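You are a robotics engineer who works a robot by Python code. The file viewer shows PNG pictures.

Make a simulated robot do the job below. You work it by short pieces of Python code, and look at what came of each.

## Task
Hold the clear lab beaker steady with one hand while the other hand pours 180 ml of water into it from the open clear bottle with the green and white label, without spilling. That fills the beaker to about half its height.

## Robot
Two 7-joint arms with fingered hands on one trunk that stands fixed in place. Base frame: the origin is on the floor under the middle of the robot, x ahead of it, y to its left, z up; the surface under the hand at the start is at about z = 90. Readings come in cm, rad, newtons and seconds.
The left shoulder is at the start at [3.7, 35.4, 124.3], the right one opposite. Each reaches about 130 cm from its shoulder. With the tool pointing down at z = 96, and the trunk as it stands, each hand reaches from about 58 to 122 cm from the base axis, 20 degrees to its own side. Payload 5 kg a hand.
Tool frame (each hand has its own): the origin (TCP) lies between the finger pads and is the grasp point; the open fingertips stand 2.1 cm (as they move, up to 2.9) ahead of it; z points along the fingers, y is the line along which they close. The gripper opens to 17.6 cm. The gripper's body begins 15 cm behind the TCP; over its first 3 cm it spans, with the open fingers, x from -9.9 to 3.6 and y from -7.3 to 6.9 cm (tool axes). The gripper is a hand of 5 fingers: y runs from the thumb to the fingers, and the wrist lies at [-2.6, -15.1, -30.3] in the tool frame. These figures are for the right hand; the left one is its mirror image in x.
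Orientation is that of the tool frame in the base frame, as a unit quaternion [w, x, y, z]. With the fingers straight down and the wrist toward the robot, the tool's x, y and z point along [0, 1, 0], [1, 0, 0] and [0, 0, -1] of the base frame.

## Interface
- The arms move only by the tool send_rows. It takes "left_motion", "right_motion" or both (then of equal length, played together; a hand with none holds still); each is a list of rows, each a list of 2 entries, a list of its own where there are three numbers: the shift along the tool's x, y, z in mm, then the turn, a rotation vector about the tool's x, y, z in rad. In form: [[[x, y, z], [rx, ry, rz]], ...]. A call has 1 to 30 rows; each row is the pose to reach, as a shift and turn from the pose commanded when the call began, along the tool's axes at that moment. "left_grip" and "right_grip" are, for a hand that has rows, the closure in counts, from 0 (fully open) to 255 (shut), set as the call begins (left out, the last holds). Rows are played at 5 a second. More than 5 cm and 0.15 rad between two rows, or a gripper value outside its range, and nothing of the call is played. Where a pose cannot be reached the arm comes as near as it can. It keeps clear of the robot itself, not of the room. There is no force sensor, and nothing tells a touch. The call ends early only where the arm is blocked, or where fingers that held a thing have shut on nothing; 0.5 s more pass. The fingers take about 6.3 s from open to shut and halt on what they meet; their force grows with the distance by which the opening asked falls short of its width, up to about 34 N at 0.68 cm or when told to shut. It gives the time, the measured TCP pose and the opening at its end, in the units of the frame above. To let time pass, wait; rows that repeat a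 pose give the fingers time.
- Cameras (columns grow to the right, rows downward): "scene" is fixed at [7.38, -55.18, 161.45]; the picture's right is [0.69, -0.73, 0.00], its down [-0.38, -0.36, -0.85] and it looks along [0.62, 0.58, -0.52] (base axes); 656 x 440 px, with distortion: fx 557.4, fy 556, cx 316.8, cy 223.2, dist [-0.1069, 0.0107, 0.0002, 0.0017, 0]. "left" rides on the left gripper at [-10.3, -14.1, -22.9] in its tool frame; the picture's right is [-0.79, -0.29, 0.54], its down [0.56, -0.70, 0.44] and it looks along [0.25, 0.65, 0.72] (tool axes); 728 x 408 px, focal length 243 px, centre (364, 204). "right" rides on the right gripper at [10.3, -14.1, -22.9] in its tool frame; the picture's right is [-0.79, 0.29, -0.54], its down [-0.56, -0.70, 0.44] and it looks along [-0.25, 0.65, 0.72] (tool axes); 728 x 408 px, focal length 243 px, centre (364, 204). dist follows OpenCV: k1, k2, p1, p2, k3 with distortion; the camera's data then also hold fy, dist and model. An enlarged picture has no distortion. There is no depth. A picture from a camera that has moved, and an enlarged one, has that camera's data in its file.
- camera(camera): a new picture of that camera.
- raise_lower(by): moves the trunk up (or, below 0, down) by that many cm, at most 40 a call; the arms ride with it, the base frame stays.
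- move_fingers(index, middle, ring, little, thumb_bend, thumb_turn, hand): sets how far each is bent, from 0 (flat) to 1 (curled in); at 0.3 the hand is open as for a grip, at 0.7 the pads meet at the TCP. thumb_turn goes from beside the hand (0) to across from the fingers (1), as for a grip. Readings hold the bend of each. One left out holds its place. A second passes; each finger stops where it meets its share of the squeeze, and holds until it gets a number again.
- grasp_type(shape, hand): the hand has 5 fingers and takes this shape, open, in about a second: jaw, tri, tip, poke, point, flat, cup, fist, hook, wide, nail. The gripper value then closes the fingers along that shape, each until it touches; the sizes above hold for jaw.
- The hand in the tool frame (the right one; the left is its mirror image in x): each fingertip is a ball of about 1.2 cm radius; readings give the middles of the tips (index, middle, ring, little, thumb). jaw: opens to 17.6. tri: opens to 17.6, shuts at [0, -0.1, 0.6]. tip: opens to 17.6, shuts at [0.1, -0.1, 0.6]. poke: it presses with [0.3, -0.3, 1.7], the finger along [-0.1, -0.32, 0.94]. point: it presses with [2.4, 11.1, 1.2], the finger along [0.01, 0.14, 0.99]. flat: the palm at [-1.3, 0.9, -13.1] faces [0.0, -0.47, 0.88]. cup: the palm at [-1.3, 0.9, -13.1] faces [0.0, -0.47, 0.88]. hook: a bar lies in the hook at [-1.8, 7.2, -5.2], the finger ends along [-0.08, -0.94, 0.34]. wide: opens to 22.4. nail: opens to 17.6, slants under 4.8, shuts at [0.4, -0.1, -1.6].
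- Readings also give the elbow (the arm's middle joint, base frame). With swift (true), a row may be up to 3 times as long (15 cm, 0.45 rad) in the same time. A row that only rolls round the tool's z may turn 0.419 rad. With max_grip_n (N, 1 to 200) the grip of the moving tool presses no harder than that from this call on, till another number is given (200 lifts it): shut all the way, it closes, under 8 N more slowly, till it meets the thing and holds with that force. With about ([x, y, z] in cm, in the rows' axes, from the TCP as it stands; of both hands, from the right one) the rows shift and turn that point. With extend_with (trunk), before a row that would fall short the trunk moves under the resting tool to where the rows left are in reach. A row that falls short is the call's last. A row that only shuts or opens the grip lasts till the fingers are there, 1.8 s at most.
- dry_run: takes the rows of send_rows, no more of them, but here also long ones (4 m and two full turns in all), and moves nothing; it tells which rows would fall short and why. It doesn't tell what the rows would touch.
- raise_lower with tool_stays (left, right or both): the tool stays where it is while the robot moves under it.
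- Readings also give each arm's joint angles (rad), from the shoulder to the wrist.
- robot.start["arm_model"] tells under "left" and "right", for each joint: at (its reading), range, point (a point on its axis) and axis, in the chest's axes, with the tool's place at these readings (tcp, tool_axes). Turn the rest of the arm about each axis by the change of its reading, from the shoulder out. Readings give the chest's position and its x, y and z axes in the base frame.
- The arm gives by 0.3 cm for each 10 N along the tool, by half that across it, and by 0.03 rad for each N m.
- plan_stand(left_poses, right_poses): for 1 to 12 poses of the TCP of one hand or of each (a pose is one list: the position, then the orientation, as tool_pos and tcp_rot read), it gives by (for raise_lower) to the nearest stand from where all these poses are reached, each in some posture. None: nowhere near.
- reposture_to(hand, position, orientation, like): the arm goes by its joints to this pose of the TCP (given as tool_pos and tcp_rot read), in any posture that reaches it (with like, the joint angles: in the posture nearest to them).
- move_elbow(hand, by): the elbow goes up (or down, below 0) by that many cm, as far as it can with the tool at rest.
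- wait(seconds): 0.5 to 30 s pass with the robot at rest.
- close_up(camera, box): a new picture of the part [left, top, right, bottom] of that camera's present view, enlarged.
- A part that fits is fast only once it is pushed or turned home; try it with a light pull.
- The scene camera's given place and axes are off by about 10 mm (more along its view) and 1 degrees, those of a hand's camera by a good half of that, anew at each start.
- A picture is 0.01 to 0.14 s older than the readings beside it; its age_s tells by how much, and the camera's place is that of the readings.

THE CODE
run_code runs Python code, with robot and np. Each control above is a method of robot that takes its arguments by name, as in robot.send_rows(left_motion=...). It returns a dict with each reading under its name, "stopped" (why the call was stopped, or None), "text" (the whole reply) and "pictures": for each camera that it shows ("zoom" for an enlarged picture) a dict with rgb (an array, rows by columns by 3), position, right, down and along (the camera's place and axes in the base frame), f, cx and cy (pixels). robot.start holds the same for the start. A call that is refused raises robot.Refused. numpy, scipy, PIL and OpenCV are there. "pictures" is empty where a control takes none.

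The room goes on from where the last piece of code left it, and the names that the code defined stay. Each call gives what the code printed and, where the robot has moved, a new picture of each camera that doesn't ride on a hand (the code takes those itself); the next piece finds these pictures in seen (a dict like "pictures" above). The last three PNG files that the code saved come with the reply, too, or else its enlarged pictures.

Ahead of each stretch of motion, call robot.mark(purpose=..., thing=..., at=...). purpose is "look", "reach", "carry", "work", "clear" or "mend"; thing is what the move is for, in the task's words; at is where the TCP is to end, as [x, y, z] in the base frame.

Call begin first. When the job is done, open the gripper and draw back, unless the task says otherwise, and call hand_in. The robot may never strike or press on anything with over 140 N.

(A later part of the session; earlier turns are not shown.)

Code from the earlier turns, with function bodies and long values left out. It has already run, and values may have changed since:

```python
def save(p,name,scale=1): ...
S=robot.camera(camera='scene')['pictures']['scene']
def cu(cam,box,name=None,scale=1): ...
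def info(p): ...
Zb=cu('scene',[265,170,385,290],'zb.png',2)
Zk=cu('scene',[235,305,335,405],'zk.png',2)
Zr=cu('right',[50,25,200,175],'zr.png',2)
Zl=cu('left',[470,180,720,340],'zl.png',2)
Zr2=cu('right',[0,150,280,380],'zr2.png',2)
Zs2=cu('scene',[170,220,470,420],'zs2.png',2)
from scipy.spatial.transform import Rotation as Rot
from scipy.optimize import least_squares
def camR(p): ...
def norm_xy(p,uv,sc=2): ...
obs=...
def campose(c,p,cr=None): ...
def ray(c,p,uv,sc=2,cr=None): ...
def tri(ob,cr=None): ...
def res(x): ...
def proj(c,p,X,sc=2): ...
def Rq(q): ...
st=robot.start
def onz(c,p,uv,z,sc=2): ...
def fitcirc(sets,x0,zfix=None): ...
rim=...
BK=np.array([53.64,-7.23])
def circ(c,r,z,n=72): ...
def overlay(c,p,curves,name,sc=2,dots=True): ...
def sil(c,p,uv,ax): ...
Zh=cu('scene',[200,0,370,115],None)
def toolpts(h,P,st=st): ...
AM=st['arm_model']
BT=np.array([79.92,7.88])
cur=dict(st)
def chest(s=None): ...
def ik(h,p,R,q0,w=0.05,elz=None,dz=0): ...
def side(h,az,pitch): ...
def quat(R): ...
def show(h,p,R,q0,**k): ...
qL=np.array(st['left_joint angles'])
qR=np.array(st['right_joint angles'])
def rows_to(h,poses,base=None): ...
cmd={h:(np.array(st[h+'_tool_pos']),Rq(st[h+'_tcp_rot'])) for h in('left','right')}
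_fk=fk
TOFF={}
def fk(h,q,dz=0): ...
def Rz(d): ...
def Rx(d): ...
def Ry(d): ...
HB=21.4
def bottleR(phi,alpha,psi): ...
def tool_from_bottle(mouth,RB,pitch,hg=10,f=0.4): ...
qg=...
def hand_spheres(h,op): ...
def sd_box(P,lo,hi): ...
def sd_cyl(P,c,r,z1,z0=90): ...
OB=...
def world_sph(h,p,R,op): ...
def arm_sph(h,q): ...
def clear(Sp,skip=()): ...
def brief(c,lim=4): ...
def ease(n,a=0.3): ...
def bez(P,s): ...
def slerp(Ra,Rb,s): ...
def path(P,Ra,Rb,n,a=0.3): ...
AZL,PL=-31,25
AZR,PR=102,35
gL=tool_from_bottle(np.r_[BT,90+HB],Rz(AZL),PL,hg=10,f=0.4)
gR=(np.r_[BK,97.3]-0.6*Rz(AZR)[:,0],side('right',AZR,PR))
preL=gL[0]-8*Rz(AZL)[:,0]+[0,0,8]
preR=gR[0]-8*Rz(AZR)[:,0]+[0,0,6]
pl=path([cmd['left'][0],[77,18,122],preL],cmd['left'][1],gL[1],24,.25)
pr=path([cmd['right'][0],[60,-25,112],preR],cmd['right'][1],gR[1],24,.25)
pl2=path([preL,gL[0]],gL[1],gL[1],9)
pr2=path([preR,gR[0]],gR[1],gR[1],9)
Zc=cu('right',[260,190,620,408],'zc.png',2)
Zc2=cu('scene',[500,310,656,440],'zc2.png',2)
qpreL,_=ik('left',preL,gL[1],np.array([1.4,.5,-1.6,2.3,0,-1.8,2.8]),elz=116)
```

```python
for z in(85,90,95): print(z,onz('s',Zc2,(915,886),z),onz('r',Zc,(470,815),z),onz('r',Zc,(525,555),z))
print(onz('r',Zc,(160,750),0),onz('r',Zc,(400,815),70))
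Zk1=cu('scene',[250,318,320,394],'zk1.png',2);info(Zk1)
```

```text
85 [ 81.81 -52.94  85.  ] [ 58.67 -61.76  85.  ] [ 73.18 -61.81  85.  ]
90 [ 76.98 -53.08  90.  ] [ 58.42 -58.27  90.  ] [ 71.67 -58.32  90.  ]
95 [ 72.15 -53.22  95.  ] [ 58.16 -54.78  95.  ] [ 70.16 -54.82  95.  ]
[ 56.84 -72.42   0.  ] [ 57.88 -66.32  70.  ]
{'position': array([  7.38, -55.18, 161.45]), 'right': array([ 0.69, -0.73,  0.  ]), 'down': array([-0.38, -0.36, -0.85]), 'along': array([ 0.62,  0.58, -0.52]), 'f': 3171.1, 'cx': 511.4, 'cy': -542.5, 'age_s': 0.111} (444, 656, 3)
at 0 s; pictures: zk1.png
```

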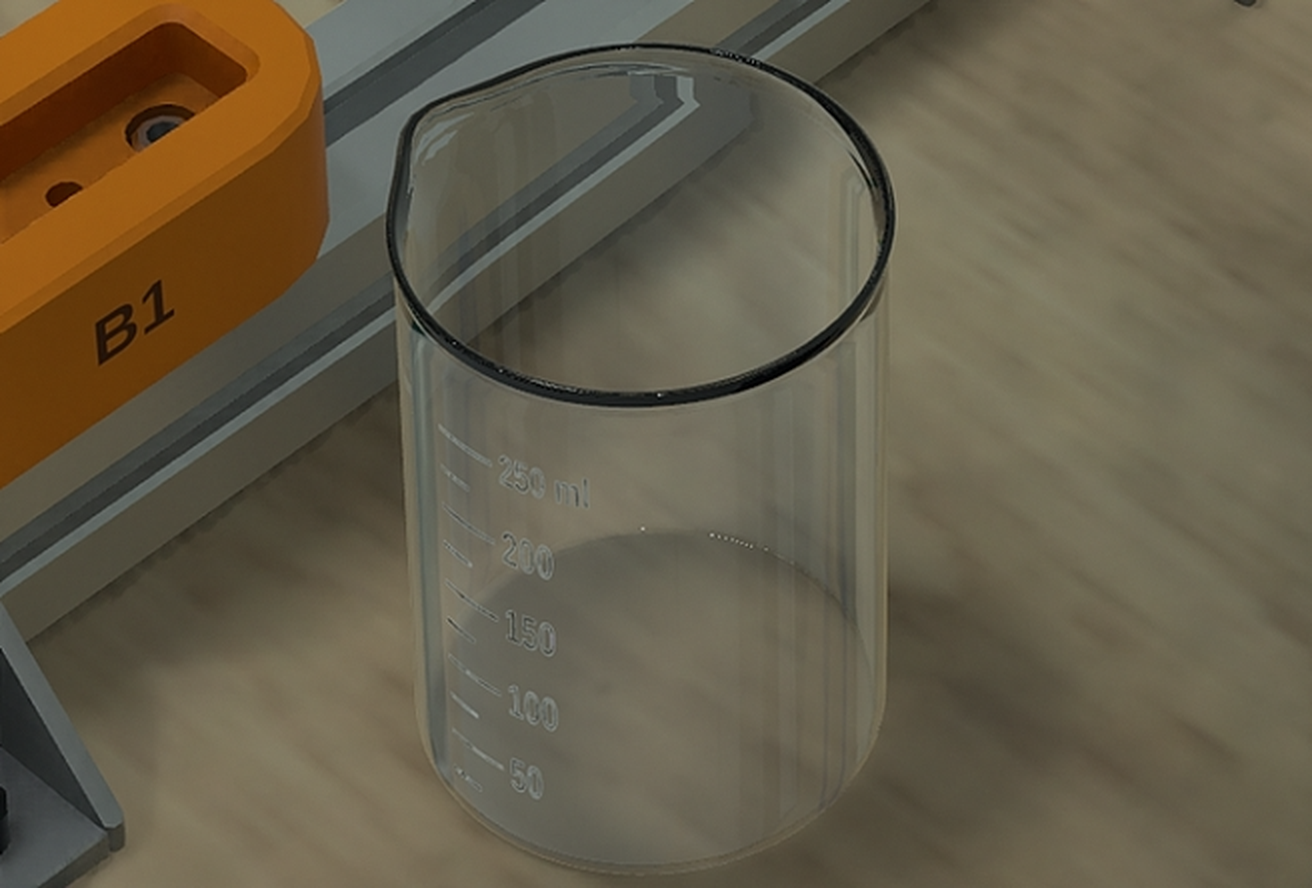

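```python
def oncyl(c,p,uv,ax,r,far=False):
    o,d=ray(c,p,uv);a=d[:2]@d[:2];b=2*(o[:2]-ax)@d[:2];cc=(o[:2]-ax)@(o[:2]-ax)-r*r
    t=(-b+(1 if far else -1)*np.sqrt(b*b-4*a*cc))/2/a;X=o+t*d;return X[2],np.degrees(np.arctan2(X[1]-ax[1],X[0]-ax[0]))%360
for ml,a,b in[(250,(439,426),(490,463)),(200,(443,505),(494,542)),(150,(446,580),(497,618)),(100,(450,655),(500,693)),(50,(453,730),(503,768))]:
    print(ml,np.array(oncyl('s',Zk1,a,BK,3.41)),np.array(oncyl('s',Zk1,b,BK,3.41)))
def upd(r):
    for k,v in r.items():
        if k not in('pictures','text'):cur[k]=v
    return r
def rep(hs=('left','right')):
    print('t',cur['time'],'stopped',cur['stopped'],'chest',cur['chest position'])
    for h in hs:
        p=np.array(cur[h+'_tool_pos']);R=Rq(cur[h+'_tcp_rot'])
        print(h,p,'dp',p-cmd[h][0],'drot deg',np.degrees(Rot.from_matrix(R@cmd[h][1].T).as_rotvec()),'w',cur[h+'_gripper_width'],'bend',cur[h+'_bend'])
        print('   q',cur[h+'_joint angles'],'elb',cur[h+'_elbow'],'fk err',fk(h,cur[h+'_joint angles'])[0]-p,_fk(h,cur[h+'_joint angles'])[0]-p)
def go(left=None,right=None,**kw):
    a={}
    if left is not None:a['left_motion']=rows_to('left',left)
    if right is not None:a['right_motion']=rows_to('right',right)
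    r=upd(robot.send_rows(**a,**kw))
    if left is not None:cmd['left']=left[-1]
    if right is not None:cmd['right']=right[-1]
    if r['stopped']:print(r['text'])
    return r
pr=path([cmd['right'][0],[59,-25,111],preR],cmd['right'][1],gR[1],15,.3)
robot.mark(purpose='reach',thing='the clear lab beaker',at=[float(v) for v in gR[0]])
r=go(right=pr,right_grip=95);print(r['text']);rep()
R1=robot.camera(camera='right')['pictures']['right'];info(R1)
overlay('r',R1,[circ(BK,3.48,99.59),circ(BK,3.4,90.2),circ(BT,1.28,111.42)],'r.png')
```

```text
250 [ 97.59 168.53] [ 97.65 186.63]
200 [ 96.07 168.54] [ 96.14 186.78]
150 [ 94.58 168.17] [ 94.66 186.65]
100 [ 93.1  168.27] [ 93.16 186.54]
50 [ 91.56 167.89] [ 91.65 186.42]
time: 4.2
left_tool_pos: [88.64, 26.27, 124.37]
left_tcp_rot: [-0.001, 0.707, 0.708, 0.0]
left_gripper_width: 17.56
left_shape: jaw
left_bend: [0.3, 0.3, 0.3, 0.3, 0.3, 0.97]
left_fingertips: [[-1.03, 10.04, 0.53], [1.85, 9.98, 0.65], [4.82, 10.13, -0.04], [7.45, 9.8, -3.17], [-0.01, -10.1, 0.41]]
left_joint angles: [1.435, 0.262, -0.461, 1.515, 0.546, -2.044, 0.482]
left_elbow: [51.96, 46.72, 117.75]
right_tool_pos: [55.25, -15.79, 103.4]
right_tcp_rot: [-0.357, 0.557, 0.692, 0.29]
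right_gripper_width: 10.96
right_shape: jaw
right_bend: [0.45, 0.45, 0.45, 0.44, 0.45, 0.99]
right_fingertips: [[0.94, 6.71, 0.71], [-1.93, 6.72, 0.79], [-4.74, 6.91, 0.01], [-7.53, 7.37, -2.26], [-0.02, -6.93, 0.49]]
right_joint angles: [0.611, 1.164, -0.545, 2.396, 1.386, -0.745, 1.121]
right_elbow: [17.45, -80.42, 107.53]
right joints allow a turn about the tool's z of: [2.094, -3.84]
trunk travel left (down, up): [-40.3, 39.8]
chest position: [3.54, -0.07, 124.42]
chest axes: [[0.9965, 0.0003, -0.083], [-0.0003, 1.0, 0.0001], [0.083, 0.0, 0.9965]]
t 4.2 stopped None chest [3.54, -0.07, 124.42]
left [ 88.64  26.27 124.37] dp [-0.02  0.   -0.05] drot deg [-0.    0.16  0.  ] w 17.56 bend [0.3, 0.3, 0.3, 0.3, 0.3, 0.97]
   q [1.435, 0.262, -0.461, 1.515, 0.546, -2.044, 0.482] elb [51.96, 46.72, 117.75] fk err [-0.01 -0.04 -0.06] [-1.81 -0.11  1.1 ]
right [ 55.25 -15.79 103.4 ] dp [-0.18 -0.15  0.1 ] drot deg [-0.2  -0.26  0.23] w 10.96 bend [0.45, 0.45, 0.45, 0.44, 0.45, 0.99]
   q [0.611, 1.164, -0.545, 2.396, 1.386, -0.745, 1.121] elb [17.45, -80.42, 107.53] fk err [0.04 1.09 0.3 ] [-1.46 -0.16  0.79]
{'position': array([ 44.14, -31.08, 125.03]), 'right': array([ 0.47, -0.82, -0.33]), 'down': array([-0.69, -0.11, -0.71]), 'along': array([ 0.55,  0.57, -0.62]), 'f': 242.6, 'cx': 364.0, 'cy': 204.0, 'age_s': 0.036} (408, 728, 3)
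at 4 s; pictures: scene, r.png
```

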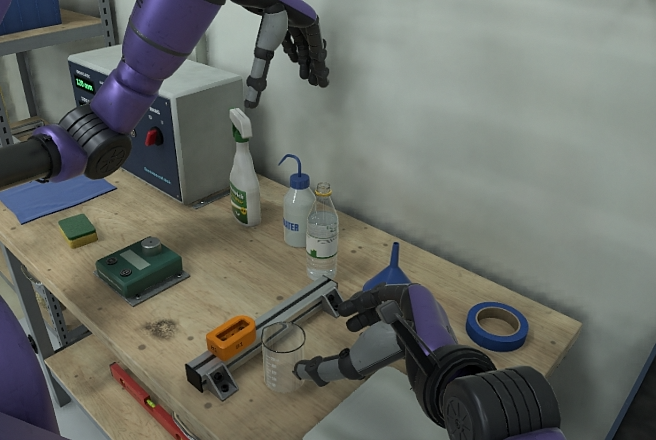

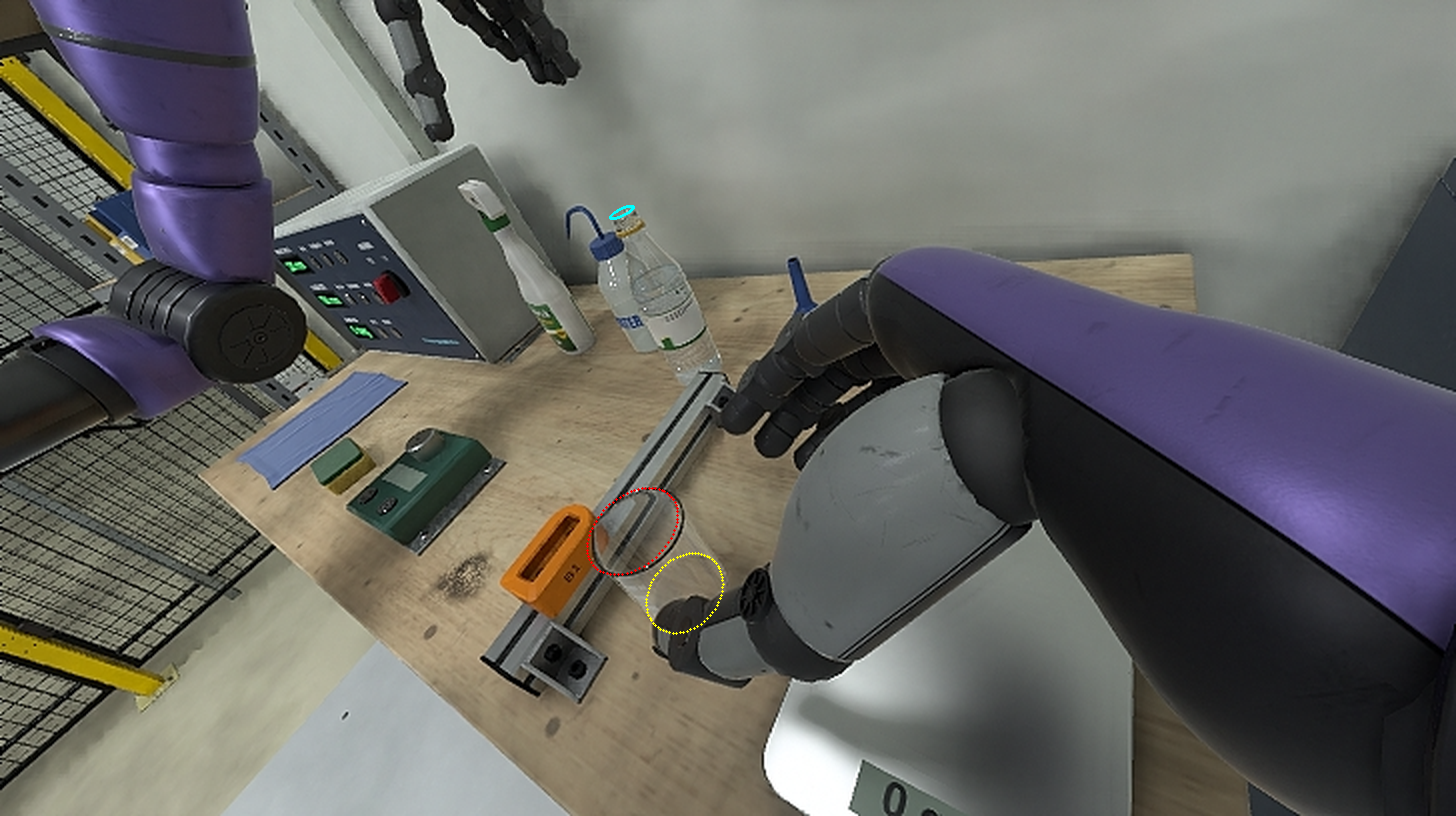

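```python
Zr3=cu('right',[200,220,400,380],'zr3.png',2);info(Zr3)
Zr4=cu('right',[260,90,440,230],'zr4.png',2);info(Zr4)
Zs3=cu('scene',[250,270,450,410]);
T=toolpts('right',cur['right_fingertips'],cur)
def ball(c,p,X,r):
    o,R=campose(c,p);d=(X-o)/np.linalg.norm(X-o);a=np.cross(d,[0,0,1]);a/=np.linalg.norm(a);b=np.cross(d,a);t=np.linspace(0,2*np.pi,30)[:,None];return X+r*(np.cos(t)*a+np.sin(t)*b)
overlay('s',Zs3,[ball('s',Zs3,X,1.2) for X in T],'zs3.png')
```

```text
{'position': array([ 44.14, -31.08, 125.03]), 'right': array([ 0.47, -0.82, -0.33]), 'down': array([-0.69, -0.11, -0.71]), 'along': array([ 0.55,  0.57, -0.62]), 'f': 618.5, 'cx': 527.2, 'cy': -40.8, 'age_s': 0.036} (408, 728, 3)
{'position': array([ 44.14, -31.08, 125.03]), 'right': array([ 0.47, -0.82, -0.33]), 'down': array([-0.69, -0.11, -0.71]), 'along': array([ 0.55,  0.57, -0.62]), 'f': 706.9, 'cx': 404.8, 'cy': 332.2, 'age_s': 0.036} (408, 728, 3)
at 4 s; pictures: zr3.png, zr4.png, zs3.png
```

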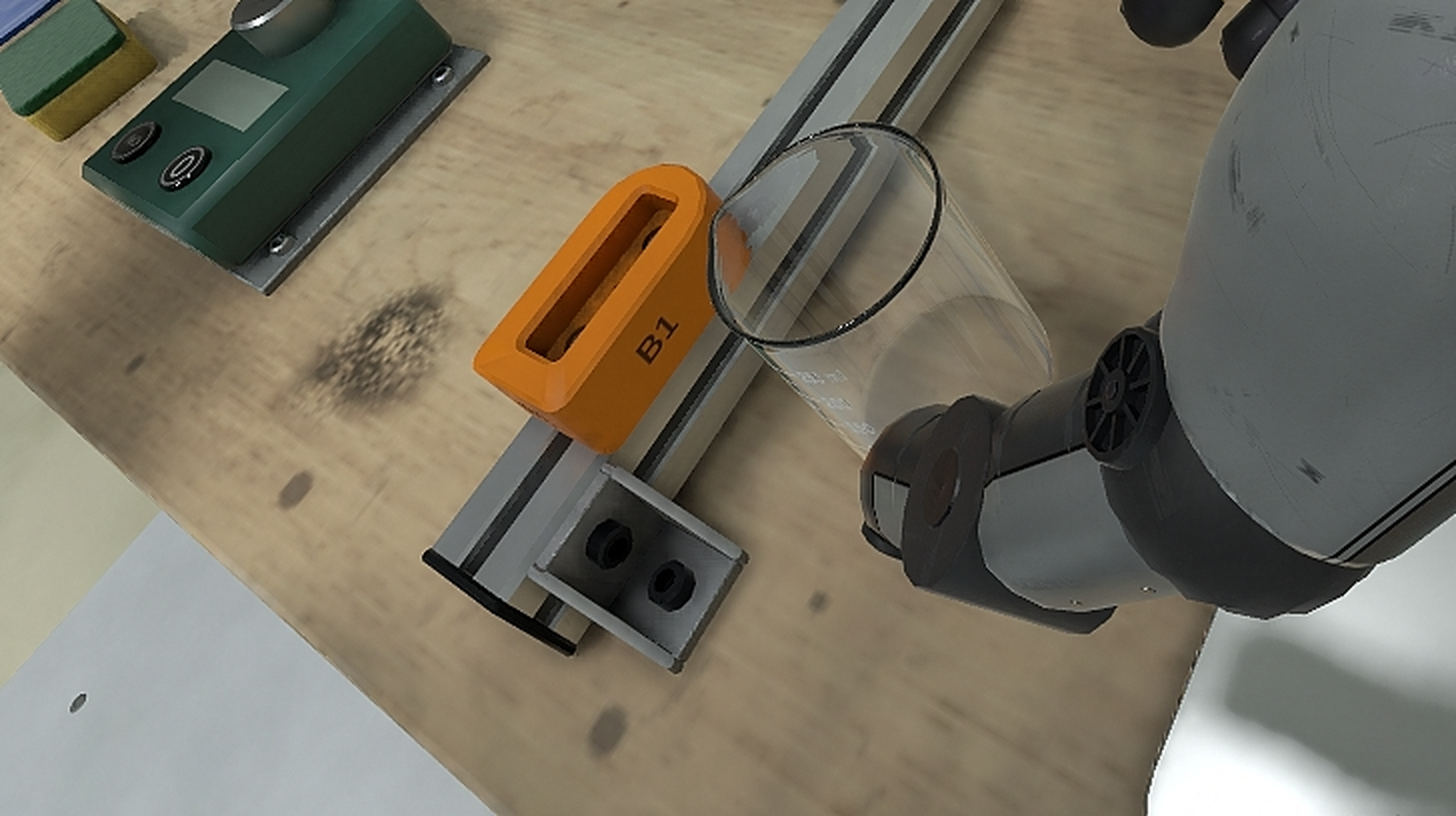

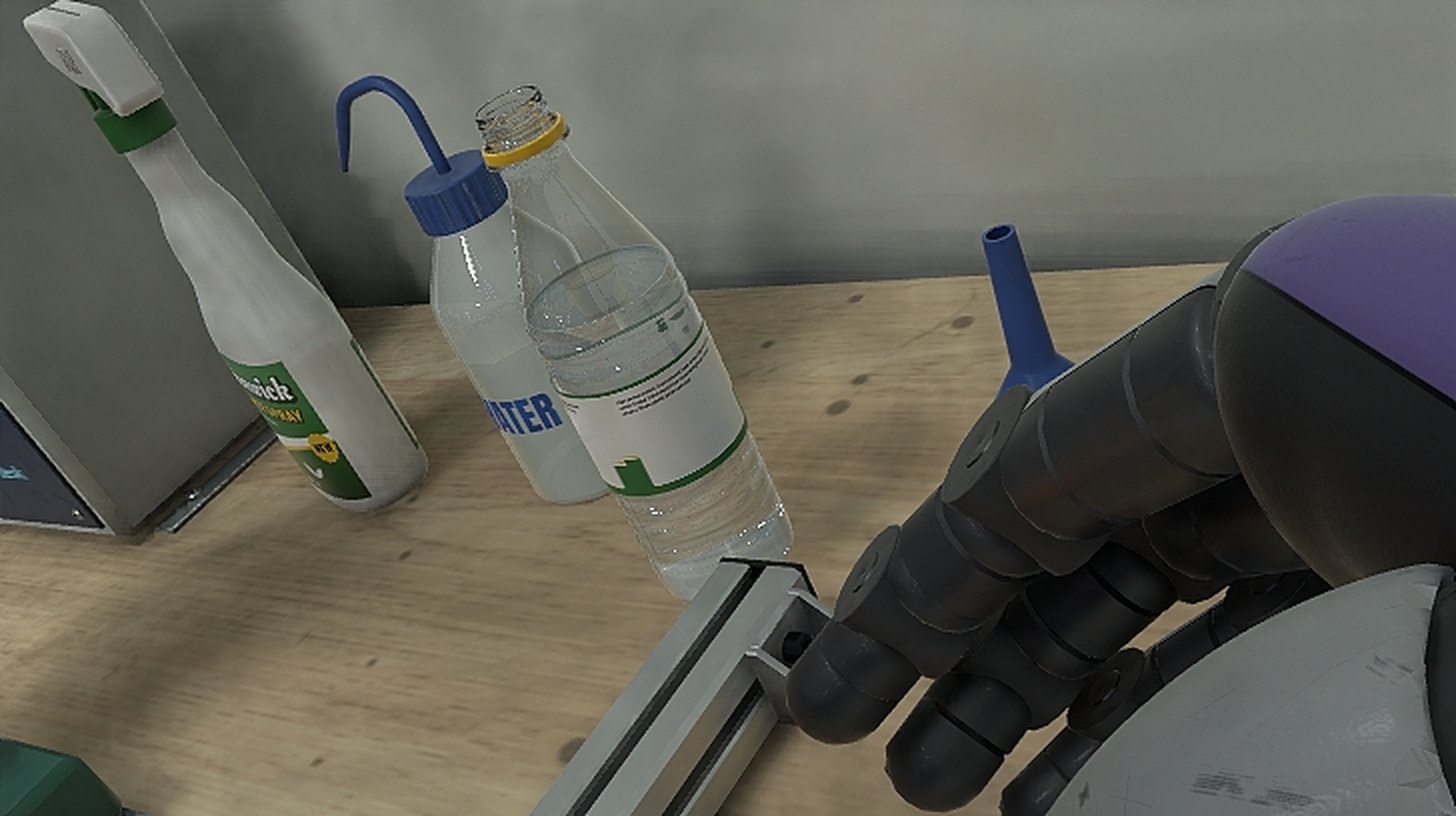

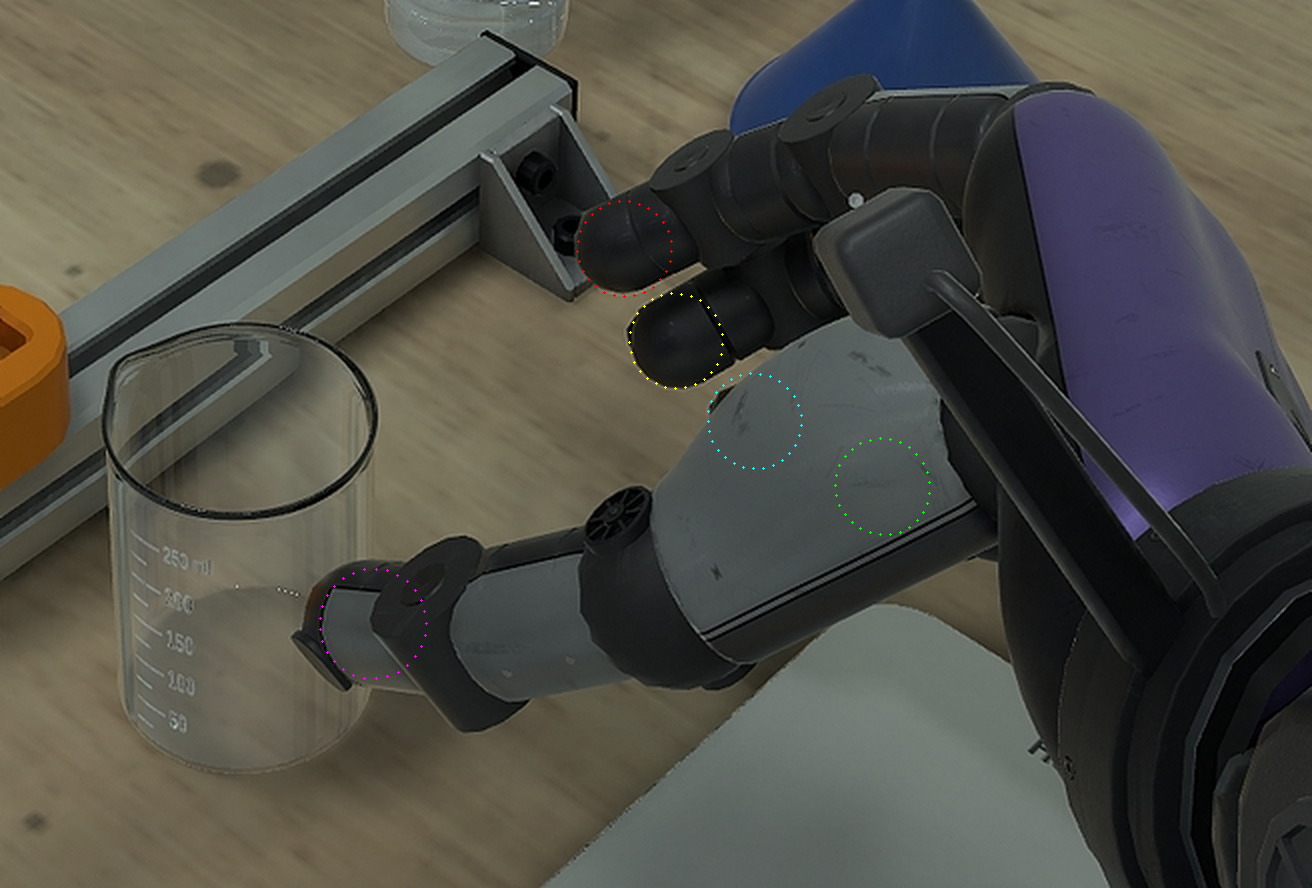

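```python
obs['A'].append(('r',Zr4,(838,407)));obs['B'].append(('r',Zr4,(860,380)));obs['C'].append(('r',Zr4,(962,322)));obs['D'].append(('r',Zr4,(855,299)));obs['E'].append(('r',Zr4,(768,344)))
obs['F'].append(('r',Zr4,(998,233)));obs['G'].append(('r',Zr4,(508,104)))
obs['O']=[('s',Zk,(359,845)),('r',Zr3,(819,601))];obs['P']=[('s',Zs2,(170,814)),('r',Zr3,(607,732))];obs['Q']=[('s',Zs2,(96,517)),('r',Zr3,(296,489))]
obs['W']=[('s',Zb,(469,53)),('l',Zl,(84,508)),('r',Zr4,(444,171))]
table='ABCDEHJOPQ';names=list(obs)
tipobs=[(Zs3,T[0],(625,245)),(Zs3,T[1],(675,340)),(Zh,toolpts('left',st['left_fingertips'])[0],(944,641))]
def res2(x):
    r=list(res(x));cr={'s':x[:6]}
    for p,X,uv in tipobs:
        o,R=campose('s',p,cr);q=R.T@(X-o);r+=list((q[:2]/q[2]-norm_xy(p,uv))*q[2]/0.08)
    return np.array(r)
x0=np.r_[np.zeros(18),90,np.concatenate([tri(obs[k])[0] for k in names])]
sol=least_squares(res2,x0);x=sol.x;sd=np.sqrt(np.diag(np.linalg.inv(sol.jac.T@sol.jac)))
print(sol.cost,x[18],sd[18])
for i in (0,6,12): print(x[i:i+3],np.degrees(x[i+3:i+6]))
for k,X,s in zip(names,x[19:].reshape(-1,3),sd[19:].reshape(-1,3)):
    if k in 'GWFO':print(k,X,s)
corr={'s':x[:6],'l':x[6:12],'r':x[12:18]};ZT=x[18]
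rim2=rim+[('r',Zr3,[(865,125),(920,148),(941,200),(915,268),(850,326),(785,345),(730,325),(712,270)])]
print('rim',fitcirc(rim2,[55,-10,3.5,100]))
print('base',fitcirc([('s',Zk,[(500,712),(560,758),(650,777),(740,758),(810,700)])],[55,-10,3.5],ZT+0.2))
```

```text
3711.8078135977544 91.5594547924522 0.12837704499491884
[ 0.3  -1.75 -0.43] [-1.08  1.2  -1.44]
[ 1.39  1.56 -0.55] [ 0.23  0.74 -2.01]
[-0.61  1.11  0.27] [ 0.52  1.51 -1.2 ]
F [ 82.92  -8.18 103.7 ] [0.11 0.06 0.09]
G [ 78.41   6.49 111.7 ] [0.11 0.08 0.07]
O [46.02 -8.68 91.48] [0.07 0.1  0.13]
W [ 84.51  18.63 106.99] [0.14 0.12 0.1 ]
rim (array([ 53.28,  -8.64,   3.4 , 100.13]), np.float64(0.2947531405506454))
base (array([52.63, -9.19,  3.38]), np.float64(0.004376728753785031))
at 4 s; pictures: none, as the robot has not moved
```

```python
sol=least_squares(res2,x0,loss='cauchy');x=sol.x
corr={'s':x[:6],'l':x[6:12],'r':x[12:18]};ZT=x[18]
for k,X in zip(names,x[19:].reshape(-1,3)):
    print(k,X,[(c,(proj(c,p,X)[0]-uv).round(1).tolist()) for c,p,uv in obs[k]])
for p,X,uv in tipobs: print(proj('s',p,X)[0]-uv)
```

```text
A [91.67  8.67 89.66] [('s', [-0.2, 0.5]), ('r', [-0.1, 0.0]), ('l', [-0.3, -0.5]), ('r', [-0.0, 0.2])]
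B [94.    8.61 89.66] [('s', [0.2, -0.2]), ('r', [-0.3, -0.1]), ('l', [0.4, 0.1]), ('r', [-0.1, -0.5])]
C [98.9   5.03 89.66] [('s', [0.3, 0.4]), ('r', [-0.2, -0.0]), ('l', [-0.4, 0.3]), ('r', [0.3, 0.0])]
D [101.6   12.93  89.66] [('s', [0.5, -0.0]), ('r', [-0.9, 0.3]), ('l', [-0.1, 0.5]), ('r', [0.5, -0.9])]
E [97.36 16.41 89.66] [('s', [0.2, 0.6]), ('r', [0.0, 0.5]), ('l', [-0.7, -0.0]), ('r', [-0.6, -0.3])]
F [ 84.68  -6.78 102.31] [('s', [-0.4, -0.3]), ('r', [0.3, -0.4]), ('l', [0.1, 0.2]), ('r', [0.7, 0.4])]
G [ 80.15   8.15 111.15] [('s', [0.0, 0.1]), ('r', [0.8, 0.1]), ('l', [-0.1, 0.7]), ('r', [-1.6, -0.3])]
H [ 79.49 -10.7   89.66] [('s', [-0.3, 0.4]), ('r', [-0.0, -0.6]), ('l', [0.1, -0.2])]
I [73.3  -2.07 90.76] [('s', [-0.0, 0.1]), ('r', [0.2, -0.3]), ('l', [0.0, 0.1])]
J [68.45  8.96 89.66] [('s', [-0.0, -0.6]), ('r', [0.1, 0.1]), ('l', [0.2, 0.2])]
K [ 75.32 -14.77  90.81] [('s', [0.2, -0.0]), ('r', [-0.2, 0.0])]
M [75.06 -3.42 89.89] [('s', [-0.3, -0.2]), ('r', [-0.1, 0.5]), ('l', [-0.0, -0.3])]
N [71.55 -3.44 89.99] [('s', [-0.6, 0.6]), ('r', [0.0, -0.9]), ('l', [0.2, -0.3])]
O [46.7  -6.47 89.65] [('s', [0.8, -0.6]), ('r', [-1.2, 2.2])]
P [41.16 -2.26 89.66] [('s', [-0.5, -0.2]), ('r', [0.5, 0.1])]
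Q [ 42.34   1.85 100.98] [('s', [0.1, 0.4]), ('r', [-0.2, -9.8])]
W [ 86.7   20.89 106.15] [('s', [-0.9, -0.5]), ('l', [0.3, -0.6]), ('r', [0.5, 0.5])]
[-0.26  2.41]
[ 1.2 -0.2]
[-0.2 -0.8]
at 4 s; pictures: none, as the robot has not moved
```

```python
obs['Q']=[('s',S,(284,694)),('r',Zr3,(296,489))]
x0=np.r_[np.zeros(18),90,np.concatenate([tri(obs[k])[0] for k in names])]
sol=least_squares(res2,x0);x=sol.x;sd=np.sqrt(np.diag(np.linalg.inv(sol.jac.T@sol.jac)))
print(sol.cost,x[18],sd[18])
for i in (0,6,12): print(x[i:i+3],np.degrees(x[i+3:i+6]))
for k,X,s in zip(names,x[19:].reshape(-1,3),sd[19:].reshape(-1,3)):
    if k in 'GWFOQ':print(k,X,s)
corr={'s':x[:6],'l':x[6:12],'r':x[12:18]};ZT=x[18]
print('rim',fitcirc(rim2,[55,-10,3.5,100]))
print('base',fitcirc([('s',Zk,[(500,712),(560,758),(650,777),(740,758),(810,700)])],[55,-10,3.5],ZT+0.2))
print('base r',fitcirc([('r',Zr2,[(364,595),(340,655),(280,705),(200,733),(92,665),(130,595),(260,540)])],[55,-10,3.5],ZT+.2))
print('water',fitcirc([('s',Zb,[(640,303),(700,313),(750,358),(700,405),(640,412),(570,400),(531,358),(570,315)]),('r',Zr,[(540,287),(650,305),(740,370),(752,405),(700,455),(600,455),(480,410),(442,345)])],[80,8,3,104]))
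print('mouth',fitcirc([('s',Zb,[(645,93),(692,115),(645,138),(598,115)]),('r',Zr,[(510,85),(455,110),(617,150),(570,174)])],[80,8,1.3,111]))
Tr=toolpts('right',cur['right_fingertips'],cur);print(proj('r',Zr4,Tr))
```

```text
12.658840139477489 89.68310766623492 0.13730661925128154
[ 0.28 -0.11  0.62] [-0.07  1.14 -0.19]
[-0.3   0.43 -0.08] [-0.17 -0.45 -0.38]
[-0.12  0.16  0.44] [-0.41  0.28  0.31]
F [ 84.65  -6.77 102.31] [0.12 0.06 0.09]
G [ 80.15   8.16 111.14] [0.12 0.09 0.07]
O [46.7  -6.48 89.68] [0.07 0.1  0.14]
Q [41.18 16.94 89.68] [0.09 0.22 0.14]
W [ 86.67  20.9  106.16] [0.15 0.13 0.1 ]
rim (array([53.86, -7.08,  3.47, 99.28]), np.float64(0.08643317621156532))
base (array([53.83, -7.06,  3.4 ]), np.float64(0.013442338789864117))
base r (array([53.82, -7.09,  3.35]), np.float64(0.07078385825255618))
water (array([ 80.11,   8.08,   2.95, 103.77]), np.float64(0.12275028650239062))
mouth (array([ 80.04,   8.04,   1.28, 111.21]), np.float64(0.0656615723316134))
[[ 841.25  696.6 ]
 [ 935.97  764.48]
 [1049.32  808.81]
 [1207.62  820.46]
 [ 677.2  1315.09]]
at 4 s; pictures: none, as the robot has not moved
```

```python
BK=np.array([53.84,-7.07]);BT=np.array([80.12,8.11]);ZR=99.28;HB=21.45
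cmd['right']=(np.array(cur['right_tool_pos']),cmd['right'][1])
gR=(np.r_[BK,ZT+7.2]-0.05*Rz(AZR)[:,0],side('right',AZR,PR))
robot.mark(purpose='reach',thing='the clear lab beaker',at=[float(v) for v in gR[0]])
r=go(right=path([cmd['right'][0],gR[0]],gR[1],gR[1],8,.35),right_grip=115);rep(('right',))
r=go(right=[gR],right_grip=255,max_grip_n=8);rep(('right',));print(cur['right_fingertips'])
Zk2=cu('scene',[235,305,335,405])
overlay('s',Zk2,[circ(BK,3.47,ZR),circ(BK,3.4,ZT+.2)],'zk.png')
Zr5=cu('right',[280,170,440,310]);overlay('r',Zr5,[circ(BK,3.47,ZR),circ(BK,3.4,ZT+.2)],'zr.png')
```

```text
t 6.2 stopped None chest [3.54, -0.07, 124.42]
right [53.79 -7.06 96.95] dp [-0.06  0.06  0.07] drot deg [-0.04 -0.06  0.23] w 9.6 bend [0.48, 0.48, 0.48, 0.48, 0.48, 1.0]
   q [0.574, 0.937, -0.675, 2.421, 1.019, -0.829, 1.285] elb [21.58, -73.97, 98.41] fk err [0.09 1.08 0.35] [-1.41 -0.17  0.84]
t 8.3 stopped None chest [3.55, -0.06, 124.42]
right [53.8  -7.09 96.97] dp [-0.05  0.03  0.09] drot deg [-0.04 -0.06  0.23] w 6.12 bend [0.57, 0.56, 0.59, 0.59, 0.56, 1.0]
   q [0.574, 0.937, -0.674, 2.421, 1.019, -0.831, 1.285] elb [21.62, -74.13, 98.35] fk err [0.12 1.07 0.31] [-1.38 -0.18  0.81]
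[[1.13, 4.22, 0.75], [-2.0, 4.44, 0.71], [-4.85, 3.83, -0.01], [-7.48, 4.05, -2.09], [0.02, -4.73, 0.56]]
at 8 s; pictures: scene, zk.png, zr.png
```

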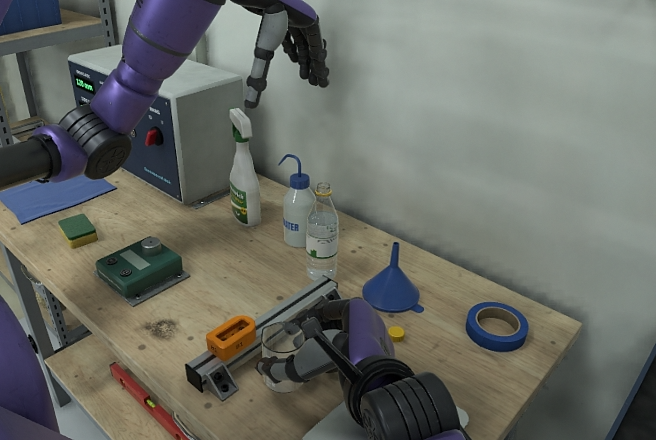

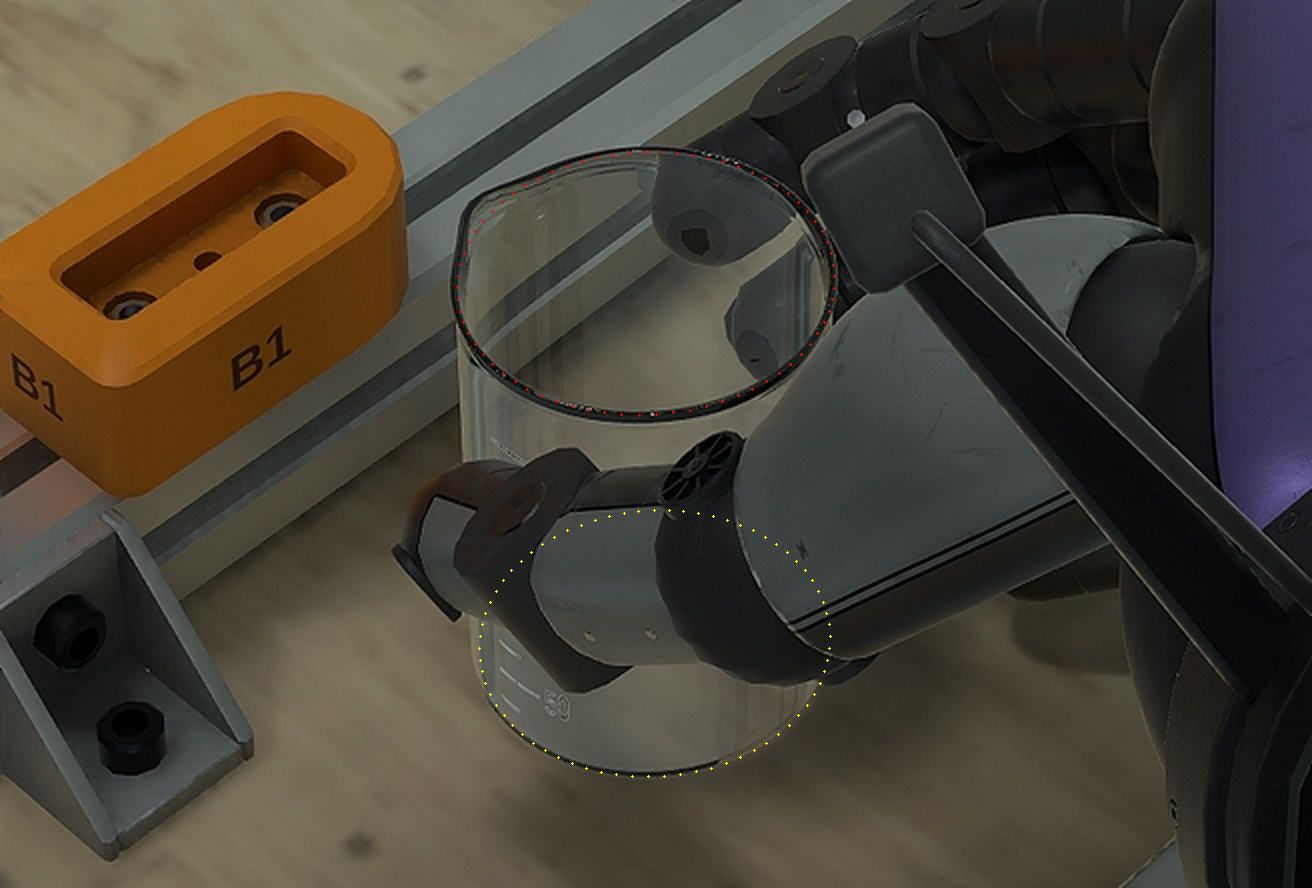

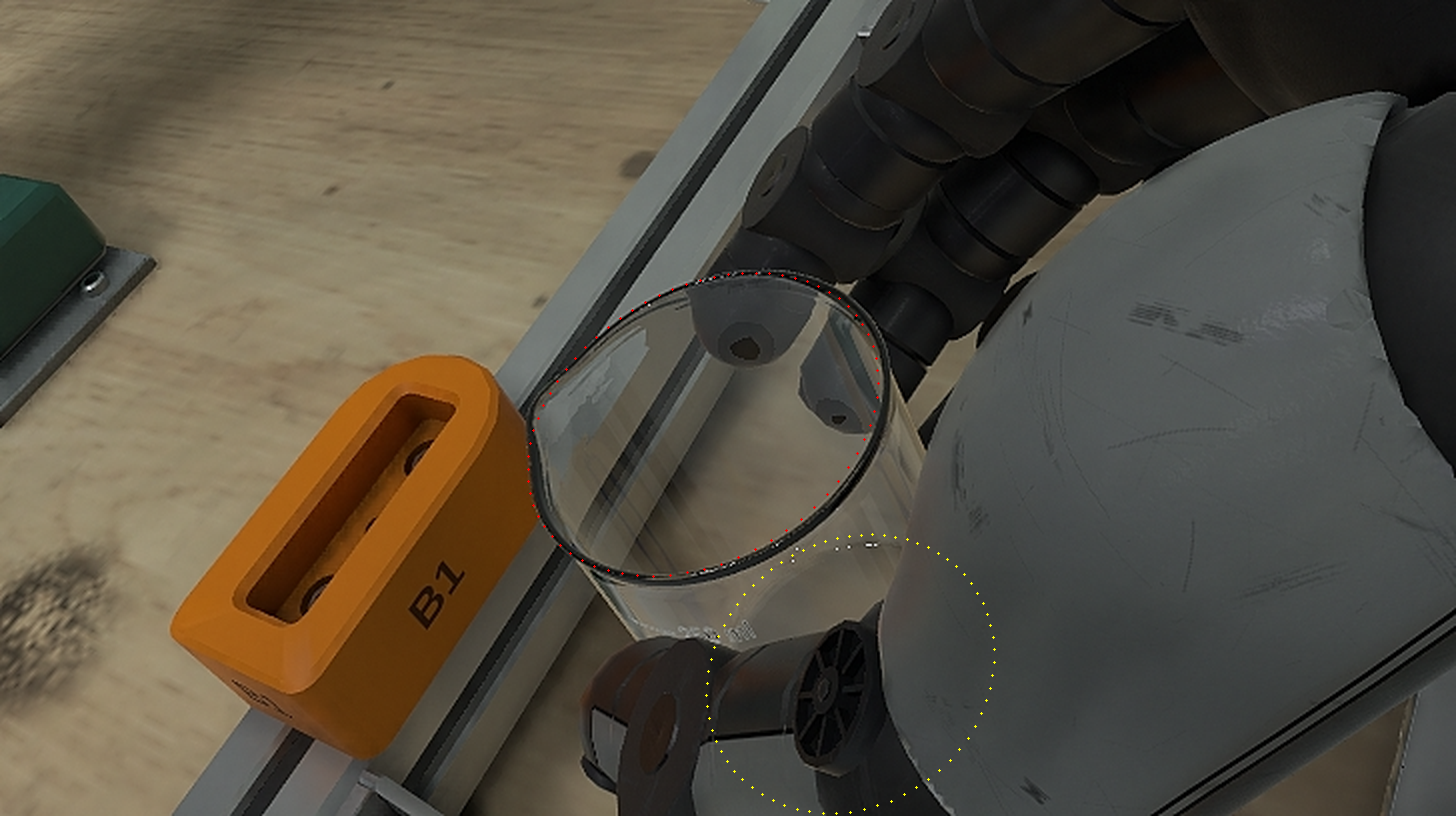

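```python
def fk(h,q,dz=0):
    p,R,pts=_fk(h,q,dz);return p+np.array([1.5,0.1,-0.9]),R,pts
def manifold(h,q,n=14,step=0.12):
    p,R,_=fk(h,q);out=[np.array(q)]
    def J(q):
        p0,R0_,_=fk(h,q);M=[]
        for i in range(7):
            d=np.zeros(7);d[i]=1e-5;p1,R1_,_=fk(h,q+d);M.append(np.r_[p1-p0,30*Rot.from_matrix(R1_@R0_.T).as_rotvec()]/1e-5)
        return np.array(M).T
    for sg in(1,-1):
        qq=np.array(q,float);prev=None
        for k in range(n):
            v=np.linalg.svd(J(qq))[2][-1]
            v=v*sg*np.sign(v[0]) if prev is None else v*np.sign(v@prev);prev=v
            qq=qq+step*v
            for _ in range(3):
                p1,R1_,_=fk(h,qq);qq=qq+np.linalg.pinv(J(qq))@np.r_[p-p1,30*Rot.from_matrix(R@R1_.T).as_rotvec()]
            out=out+[qq] if sg==1 else [qq]+out
    return out
rg=np.array(AM['right']['range']);mid=rg.mean(1);half=(rg[:,1]-rg[:,0])/2
def swivel(h,q):
    _,_,pts=fk(h,q);s,e,w=pts[1],pts[3],pts[5];a=(w-s)/np.linalg.norm(w-s);d=np.array([0,0,-1.]);d-=a*(d@a);d/=np.linalg.norm(d);v=e-s;v-=a*(v@a);return np.degrees(np.arccos(v@d/np.linalg.norm(v)))
print(swivel('right',qR),swivel('left',qL))
for q in([0.611,1.164,-0.545,2.396,1.386,-0.745,1.121],[0.574,0.937,-0.675,2.421,1.019,-0.829,1.285]):
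    print()
    for qq in manifold('right',np.array(q),5,0.2):
        u=(qq-mid)/half;print(qq,fk('right',qq)[2][3],'%.0f'%swivel('right',qq),np.array([(u**2).sum(),(u**4).sum(),((qq-mid)**2).sum(),((qq-qR)**2).sum()]))
```

```text
55.532088361120515 31.97775574622467

[ 0.35  0.64 -0.06  2.4   1.29 -1.32  0.97] [ 18.52 -65.05  86.77] 36 [1.72 0.92 6.1  2.27]
[ 0.37  0.76 -0.13  2.4   1.32 -1.19  1.  ] [ 17.95 -69.63  90.63] 44 [1.61 0.86 5.82 2.36]
[ 0.4   0.88 -0.21  2.4   1.34 -1.06  1.04] [ 17.59 -73.54  94.94] 52 [1.52 0.82 5.61 2.47]
[ 0.45  0.99 -0.31  2.4   1.36 -0.94  1.07] [ 17.42 -76.67  99.43] 59 [1.46 0.79 5.46 2.59]
[ 0.52  1.09 -0.42  2.4   1.38 -0.84  1.1 ] [ 17.43 -78.98 103.73] 66 [1.42 0.78 5.38 2.7 ]
[ 0.61  1.16 -0.55  2.4   1.39 -0.74  1.12] [ 17.54 -80.56 107.55] 71 [1.4  0.77 5.38 2.78]
[ 0.72  1.22 -0.68  2.4   1.39 -0.67  1.14] [ 17.7  -81.58 110.74] 76 [1.4  0.77 5.47 2.84]
[ 0.84  1.26 -0.82  2.4   1.4  -0.61  1.16] [ 17.88 -82.22 113.38] 79 [1.42 0.77 5.64 2.91]
[ 0.96  1.29 -0.96  2.4   1.4  -0.56  1.17] [ 18.06 -82.63 115.58] 82 [1.45 0.78 5.89 3.01]
[ 1.09  1.31 -1.11  2.4   1.4  -0.52  1.19] [ 18.23 -82.89 117.47] 85 [1.5  0.79 6.22 3.16]
[ 1.23  1.33 -1.25  2.4   1.4  -0.48  1.2 ] [ 18.4  -83.05 119.15] 87 [1.57 0.82 6.62 3.36]

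[ 0.27  0.43 -0.2   2.42  1.02 -1.34  0.93] [ 16.51 -55.48  80.28] 27 [1.82 1.01 5.9  2.33]
[ 0.31  0.55 -0.28  2.42  1.03 -1.23  1.01] [ 17.29 -60.62  83.24] 35 [1.7  0.93 5.63 2.29]
[ 0.35  0.66 -0.36  2.42  1.04 -1.12  1.08] [ 18.24 -65.15  86.73] 43 [1.6  0.88 5.43 2.3 ]
[ 0.41  0.77 -0.46  2.42  1.04 -1.01  1.15] [ 19.3  -68.96  90.55] 50 [1.52 0.84 5.3  2.34]
[ 0.49  0.86 -0.56  2.42  1.03 -0.92  1.22] [ 20.39 -72.01  94.46] 57 [1.47 0.83 5.25 2.4 ]
[ 0.57  0.94 -0.68  2.42  1.02 -0.83  1.28] [ 21.47 -74.33  98.25] 63 [1.44 0.82 5.28 2.49]
[ 0.67  1.   -0.8   2.42  1.   -0.75  1.35] [ 22.47 -76.03 101.77] 68 [1.43 0.82 5.4  2.61]
[ 0.78  1.05 -0.93  2.42  0.97 -0.69  1.42] [ 23.39 -77.24 104.99] 73 [1.45 0.83 5.61 2.76]
[ 0.89  1.08 -1.06  2.42  0.94 -0.63  1.48] [ 24.23 -78.08 107.91] 77 [1.48 0.84 5.91 2.95]
[ 1.01  1.11 -1.19  2.42  0.9  -0.58  1.55] [ 25.01 -78.64 110.57] 81 [1.52 0.87 6.29 3.2 ]
[ 1.13  1.13 -1.32  2.42  0.86 -0.54  1.62] [ 25.72 -79.   113.04] 84 [1.59 0.9  6.75 3.51]
at 8 s; pictures: none, as the robot has not moved
```

```python
def ikmid(h,p,R,q0,dz=0,pw=0.5):
    W=(half/half.mean())**-pw
    q0=np.clip(q0,rg[:,0]+1e-3,rg[:,1]-1e-3)
    def r(q):
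        pp,RR,pts=fk(h,q,dz);return np.r_[pp-p,30*Rot.from_matrix(RR@R.T).as_rotvec(),0.5*W*(q-mid)]
    s=least_squares(r,q0,bounds=(rg[:,0],rg[:,1]));return s.x,np.linalg.norm(s.fun[:6])
q0=np.array([1.2,.5,-1.4,2.2,0,-1.7,2.7])
for dz in(0,10,20):
  for az,pt in((-31,25),(-38,25),(-35,33)):
    p,R=tool_from_bottle(np.r_[BT,ZT+HB],Rz(az),pt,f=0.1)
    q,e=ikmid('left',p,R,q0,dz);pts=fk('left',q,dz)[2];print('dz',dz,az,pt,q,'%.2f'%e,pts[3],pts[5])
  for phi,psi in((210,45),(210,60),(200,55)):
    p,R=tool_from_bottle(np.r_[BK,103.3]-1.2*Rz(phi)[:,0],bottleR(phi,84,psi),25,f=0.1)
    q,e=ikmid('left',p,R,np.array([1.1,.7,-1.4,2.4,0,-1.1,1.1]),dz);pts=fk('left',q,dz)[2];print('   pour',phi,psi,q,'%.2f'%e,pts[3],pts[5])
```

```text
dz 0 -31 25 [ 0.27 -0.24 -0.47  2.17 -0.69 -1.3   1.63] 0.03 [16.45 21.91 77.84] [ 46.32   9.86 110.99]
dz 0 -38 25 [ 0.29 -0.16 -0.42  2.21 -0.49 -1.29  1.56] 0.03 [17.59 25.77 77.21] [ 46.78  13.79 110.98]
dz 0 -35 33 [ 0.38 -0.2  -0.45  2.17 -0.57 -1.49  1.5 ] 0.03 [21.53 23.64 79.05] [ 47.94  11.12 114.86]
   pour 210 45 [ 0.63  0.53 -0.82  2.44  0.17 -0.98  0.45] 0.03 [29.46 58.43 88.14] [ 39.71  21.24 113.61]
   pour 210 60 [ 0.93  0.53 -0.93  2.39  0.44 -1.25  0.44] 0.03 [39.13 57.83 97.02] [ 42.17  18.59 121.24]
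   pour 200 55 [ 0.92  0.61 -0.93  2.33  0.57 -0.95  0.33] 0.03 [37.22 61.39 97.78] [ 46.07  21.19 118.8 ]
dz 10 -31 25 [ 0.12 -0.23 -0.43  2.08 -0.73 -1.08  1.71] 0.03 [ 9.32 22.44 86.31] [ 46.32   9.87 111.  ]
dz 10 -38 25 [ 0.12 -0.18 -0.38  2.12 -0.52 -1.04  1.58] 0.03 [ 9.74 25.03 85.74] [ 46.78  13.79 110.99]
dz 10 -35 33 [ 0.21 -0.18 -0.44  2.1  -0.6  -1.27  1.57] 0.03 [14.13 24.91 86.51] [ 47.94  11.12 114.86]
   pour 210 45 [ 0.41  0.53 -0.81  2.35  0.05 -0.77  0.37] 0.03 [21.05 58.4  93.43] [ 39.7   21.24 113.61]
   pour 210 60 [ 0.7   0.53 -0.93  2.35  0.28 -1.1   0.35] 0.03 [31.76 58.13 99.69] [ 42.17  18.58 121.24]
   pour 200 55 [ 0.73  0.61 -0.95  2.27  0.44 -0.8   0.26] 0.02 [ 31.41  61.68 102.01] [ 46.06  21.18 118.8 ]
dz 20 -31 25 [-0.01 -0.29 -0.34  1.96 -0.79 -0.81  1.76] 0.04 [ 3.56 20.04 96.69] [ 46.32   9.88 111.01]
dz 20 -38 25 [-0.02 -0.29 -0.26  1.99 -0.53 -0.75  1.49] 0.03 [ 3.25 19.95 96.72] [ 46.78  13.8  110.99]
dz 20 -35 33 [ 0.09 -0.19 -0.39  1.99 -0.64 -1.04  1.63] 0.03 [ 8.02 24.37 95.7 ] [ 47.94  11.13 114.87]
   pour 210 45 [ 0.24  0.51 -0.78  2.22 -0.04 -0.55  0.31] 0.02 [ 13.93  57.31 100.54] [ 39.7   21.24 113.61]
   pour 210 60 [ 0.51  0.53 -0.93  2.26  0.15 -0.92  0.28] 0.03 [ 24.61  58.12 104.96] [ 42.16  18.58 121.24]
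   pour 200 55 [ 0.57  0.61 -0.97  2.17  0.34 -0.64  0.19] 0.02 [ 26.15  61.48 108.02] [ 46.06  21.18 118.8 ]
at 8 s; pictures: none, as the robot has not moved
```

```python
def elbow_circle(sh,w,n=72):
    _,_,pts=fk('left',qL);a=np.linalg.norm(pts[3]-pts[1]);b=np.linalg.norm(pts[5]-pts[3]);d=np.linalg.norm(w-sh);u=(w-sh)/d
    xx=(a*a-b*b+d*d)/(2*d);rr=np.sqrt(a*a-xx*xx);dn=np.array([0,0,-1.]);dn-=u*(dn@u);dn/=np.linalg.norm(dn);ou=np.cross(u,dn)
    return [sh+xx*u+rr*(np.cos(t)*dn+np.sin(t)*ou) for t in np.radians(np.arange(0,100,5))]
def worst(p,R,dz):
    w=p+R@np.array([2.6,-15.1,-30.3]);sh=np.array([5.2,35.4,123.4+dz]);best=(99,)
    for e in elbow_circle(sh,w):
        Sp=np.array([np.r_[e*(1-t)+w*t,7.5] for t in np.linspace(0,0.9,12)]);c=clear(Sp);k=min(c,key=c.get)
        if c[k]<best[0]:best=(round(c[k],1),k,e)
    return best
for dz in(0,10,15,20,25,30):
    print(dz)
    for az,pt in((-31,25),(-31,30)):print('  grasp',pt,worst(*tool_from_bottle(np.r_[BT,ZT+HB],Rz(az),pt,f=0.1),dz))
    for phi,psi in((210,45),(220,50)):print('  pour',phi,psi,worst(*tool_from_bottle(np.r_[BK,103.3]-1.2*Rz(phi)[:,0],bottleR(phi,80,psi),25,f=0.1),dz))
```

```text
0
  grasp 25 (-9.7, 'table', array([35.97, 47.4 , 85.79]))
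  grasp 30 (-9.7, 'table', array([34.02, 41.74, 82.97]))
  pour 210 45 (-5.8, 'table', array([32.3 , 60.78, 89.84]))
  pour 220 50 (-7.5, 'table', array([33.94, 55.7 , 87.8 ]))
10
  grasp 25 (-3.4, 'table', array([31.11, 49.47, 92.95]))
  grasp 30 (-3.7, 'table', array([30.67, 46.56, 91.78]))
  pour 210 45 (2.6, 'table', array([22.16, 58.27, 92.23]))
  pour 220 50 (1.0, 'table', array([26.96, 58.71, 94.82]))
15
  grasp 25 (0.9, 'table', array([26.83, 48.31, 95.14]))
  grasp 30 (0.5, 'table', array([28.44, 47.4 , 95.73]))
  pour 210 45 (6.1, 'table', array([15.15, 54.05, 93.03]))
  pour 220 50 (5.8, 'table', array([24.12, 59.71, 98.95]))
20
  grasp 25 (4.5, 'table', array([20.55, 44.77, 96.69]))
  grasp 30 (4.6, 'table', array([22.11, 43.92, 97.07]))
  pour 210 45 (8.9, 'green', array([12.76, 54.51, 97.76]))
  pour 220 50 (10.4, 'table', array([ 19.19,  58.61, 101.32]))
25
  grasp 25 (6.4, 'green', array([ 25.88,  50.35, 105.34]))
  grasp 30 (7.2, 'green', array([ 24.91,  48.17, 104.2 ]))
  pour 210 45 (9.5, 'green', array([ 10.93,  54.66, 102.56]))
  pour 220 50 (13.3, 'green', array([ 17.22,  58.97, 105.91]))
30
  grasp 25 (7.0, 'orange', array([  8.52,  33.41, 103.5 ]))
  grasp 30 (8.5, 'orange', array([  9.74,  32.69, 103.63]))
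  pour 210 45 (10.0, 'green', array([  9.62,  54.52, 107.35]))
  pour 220 50 (14.1, 'green', array([ 21.13,  61.74, 113.93]))
at 8 s; pictures: none, as the robot has not moved
```

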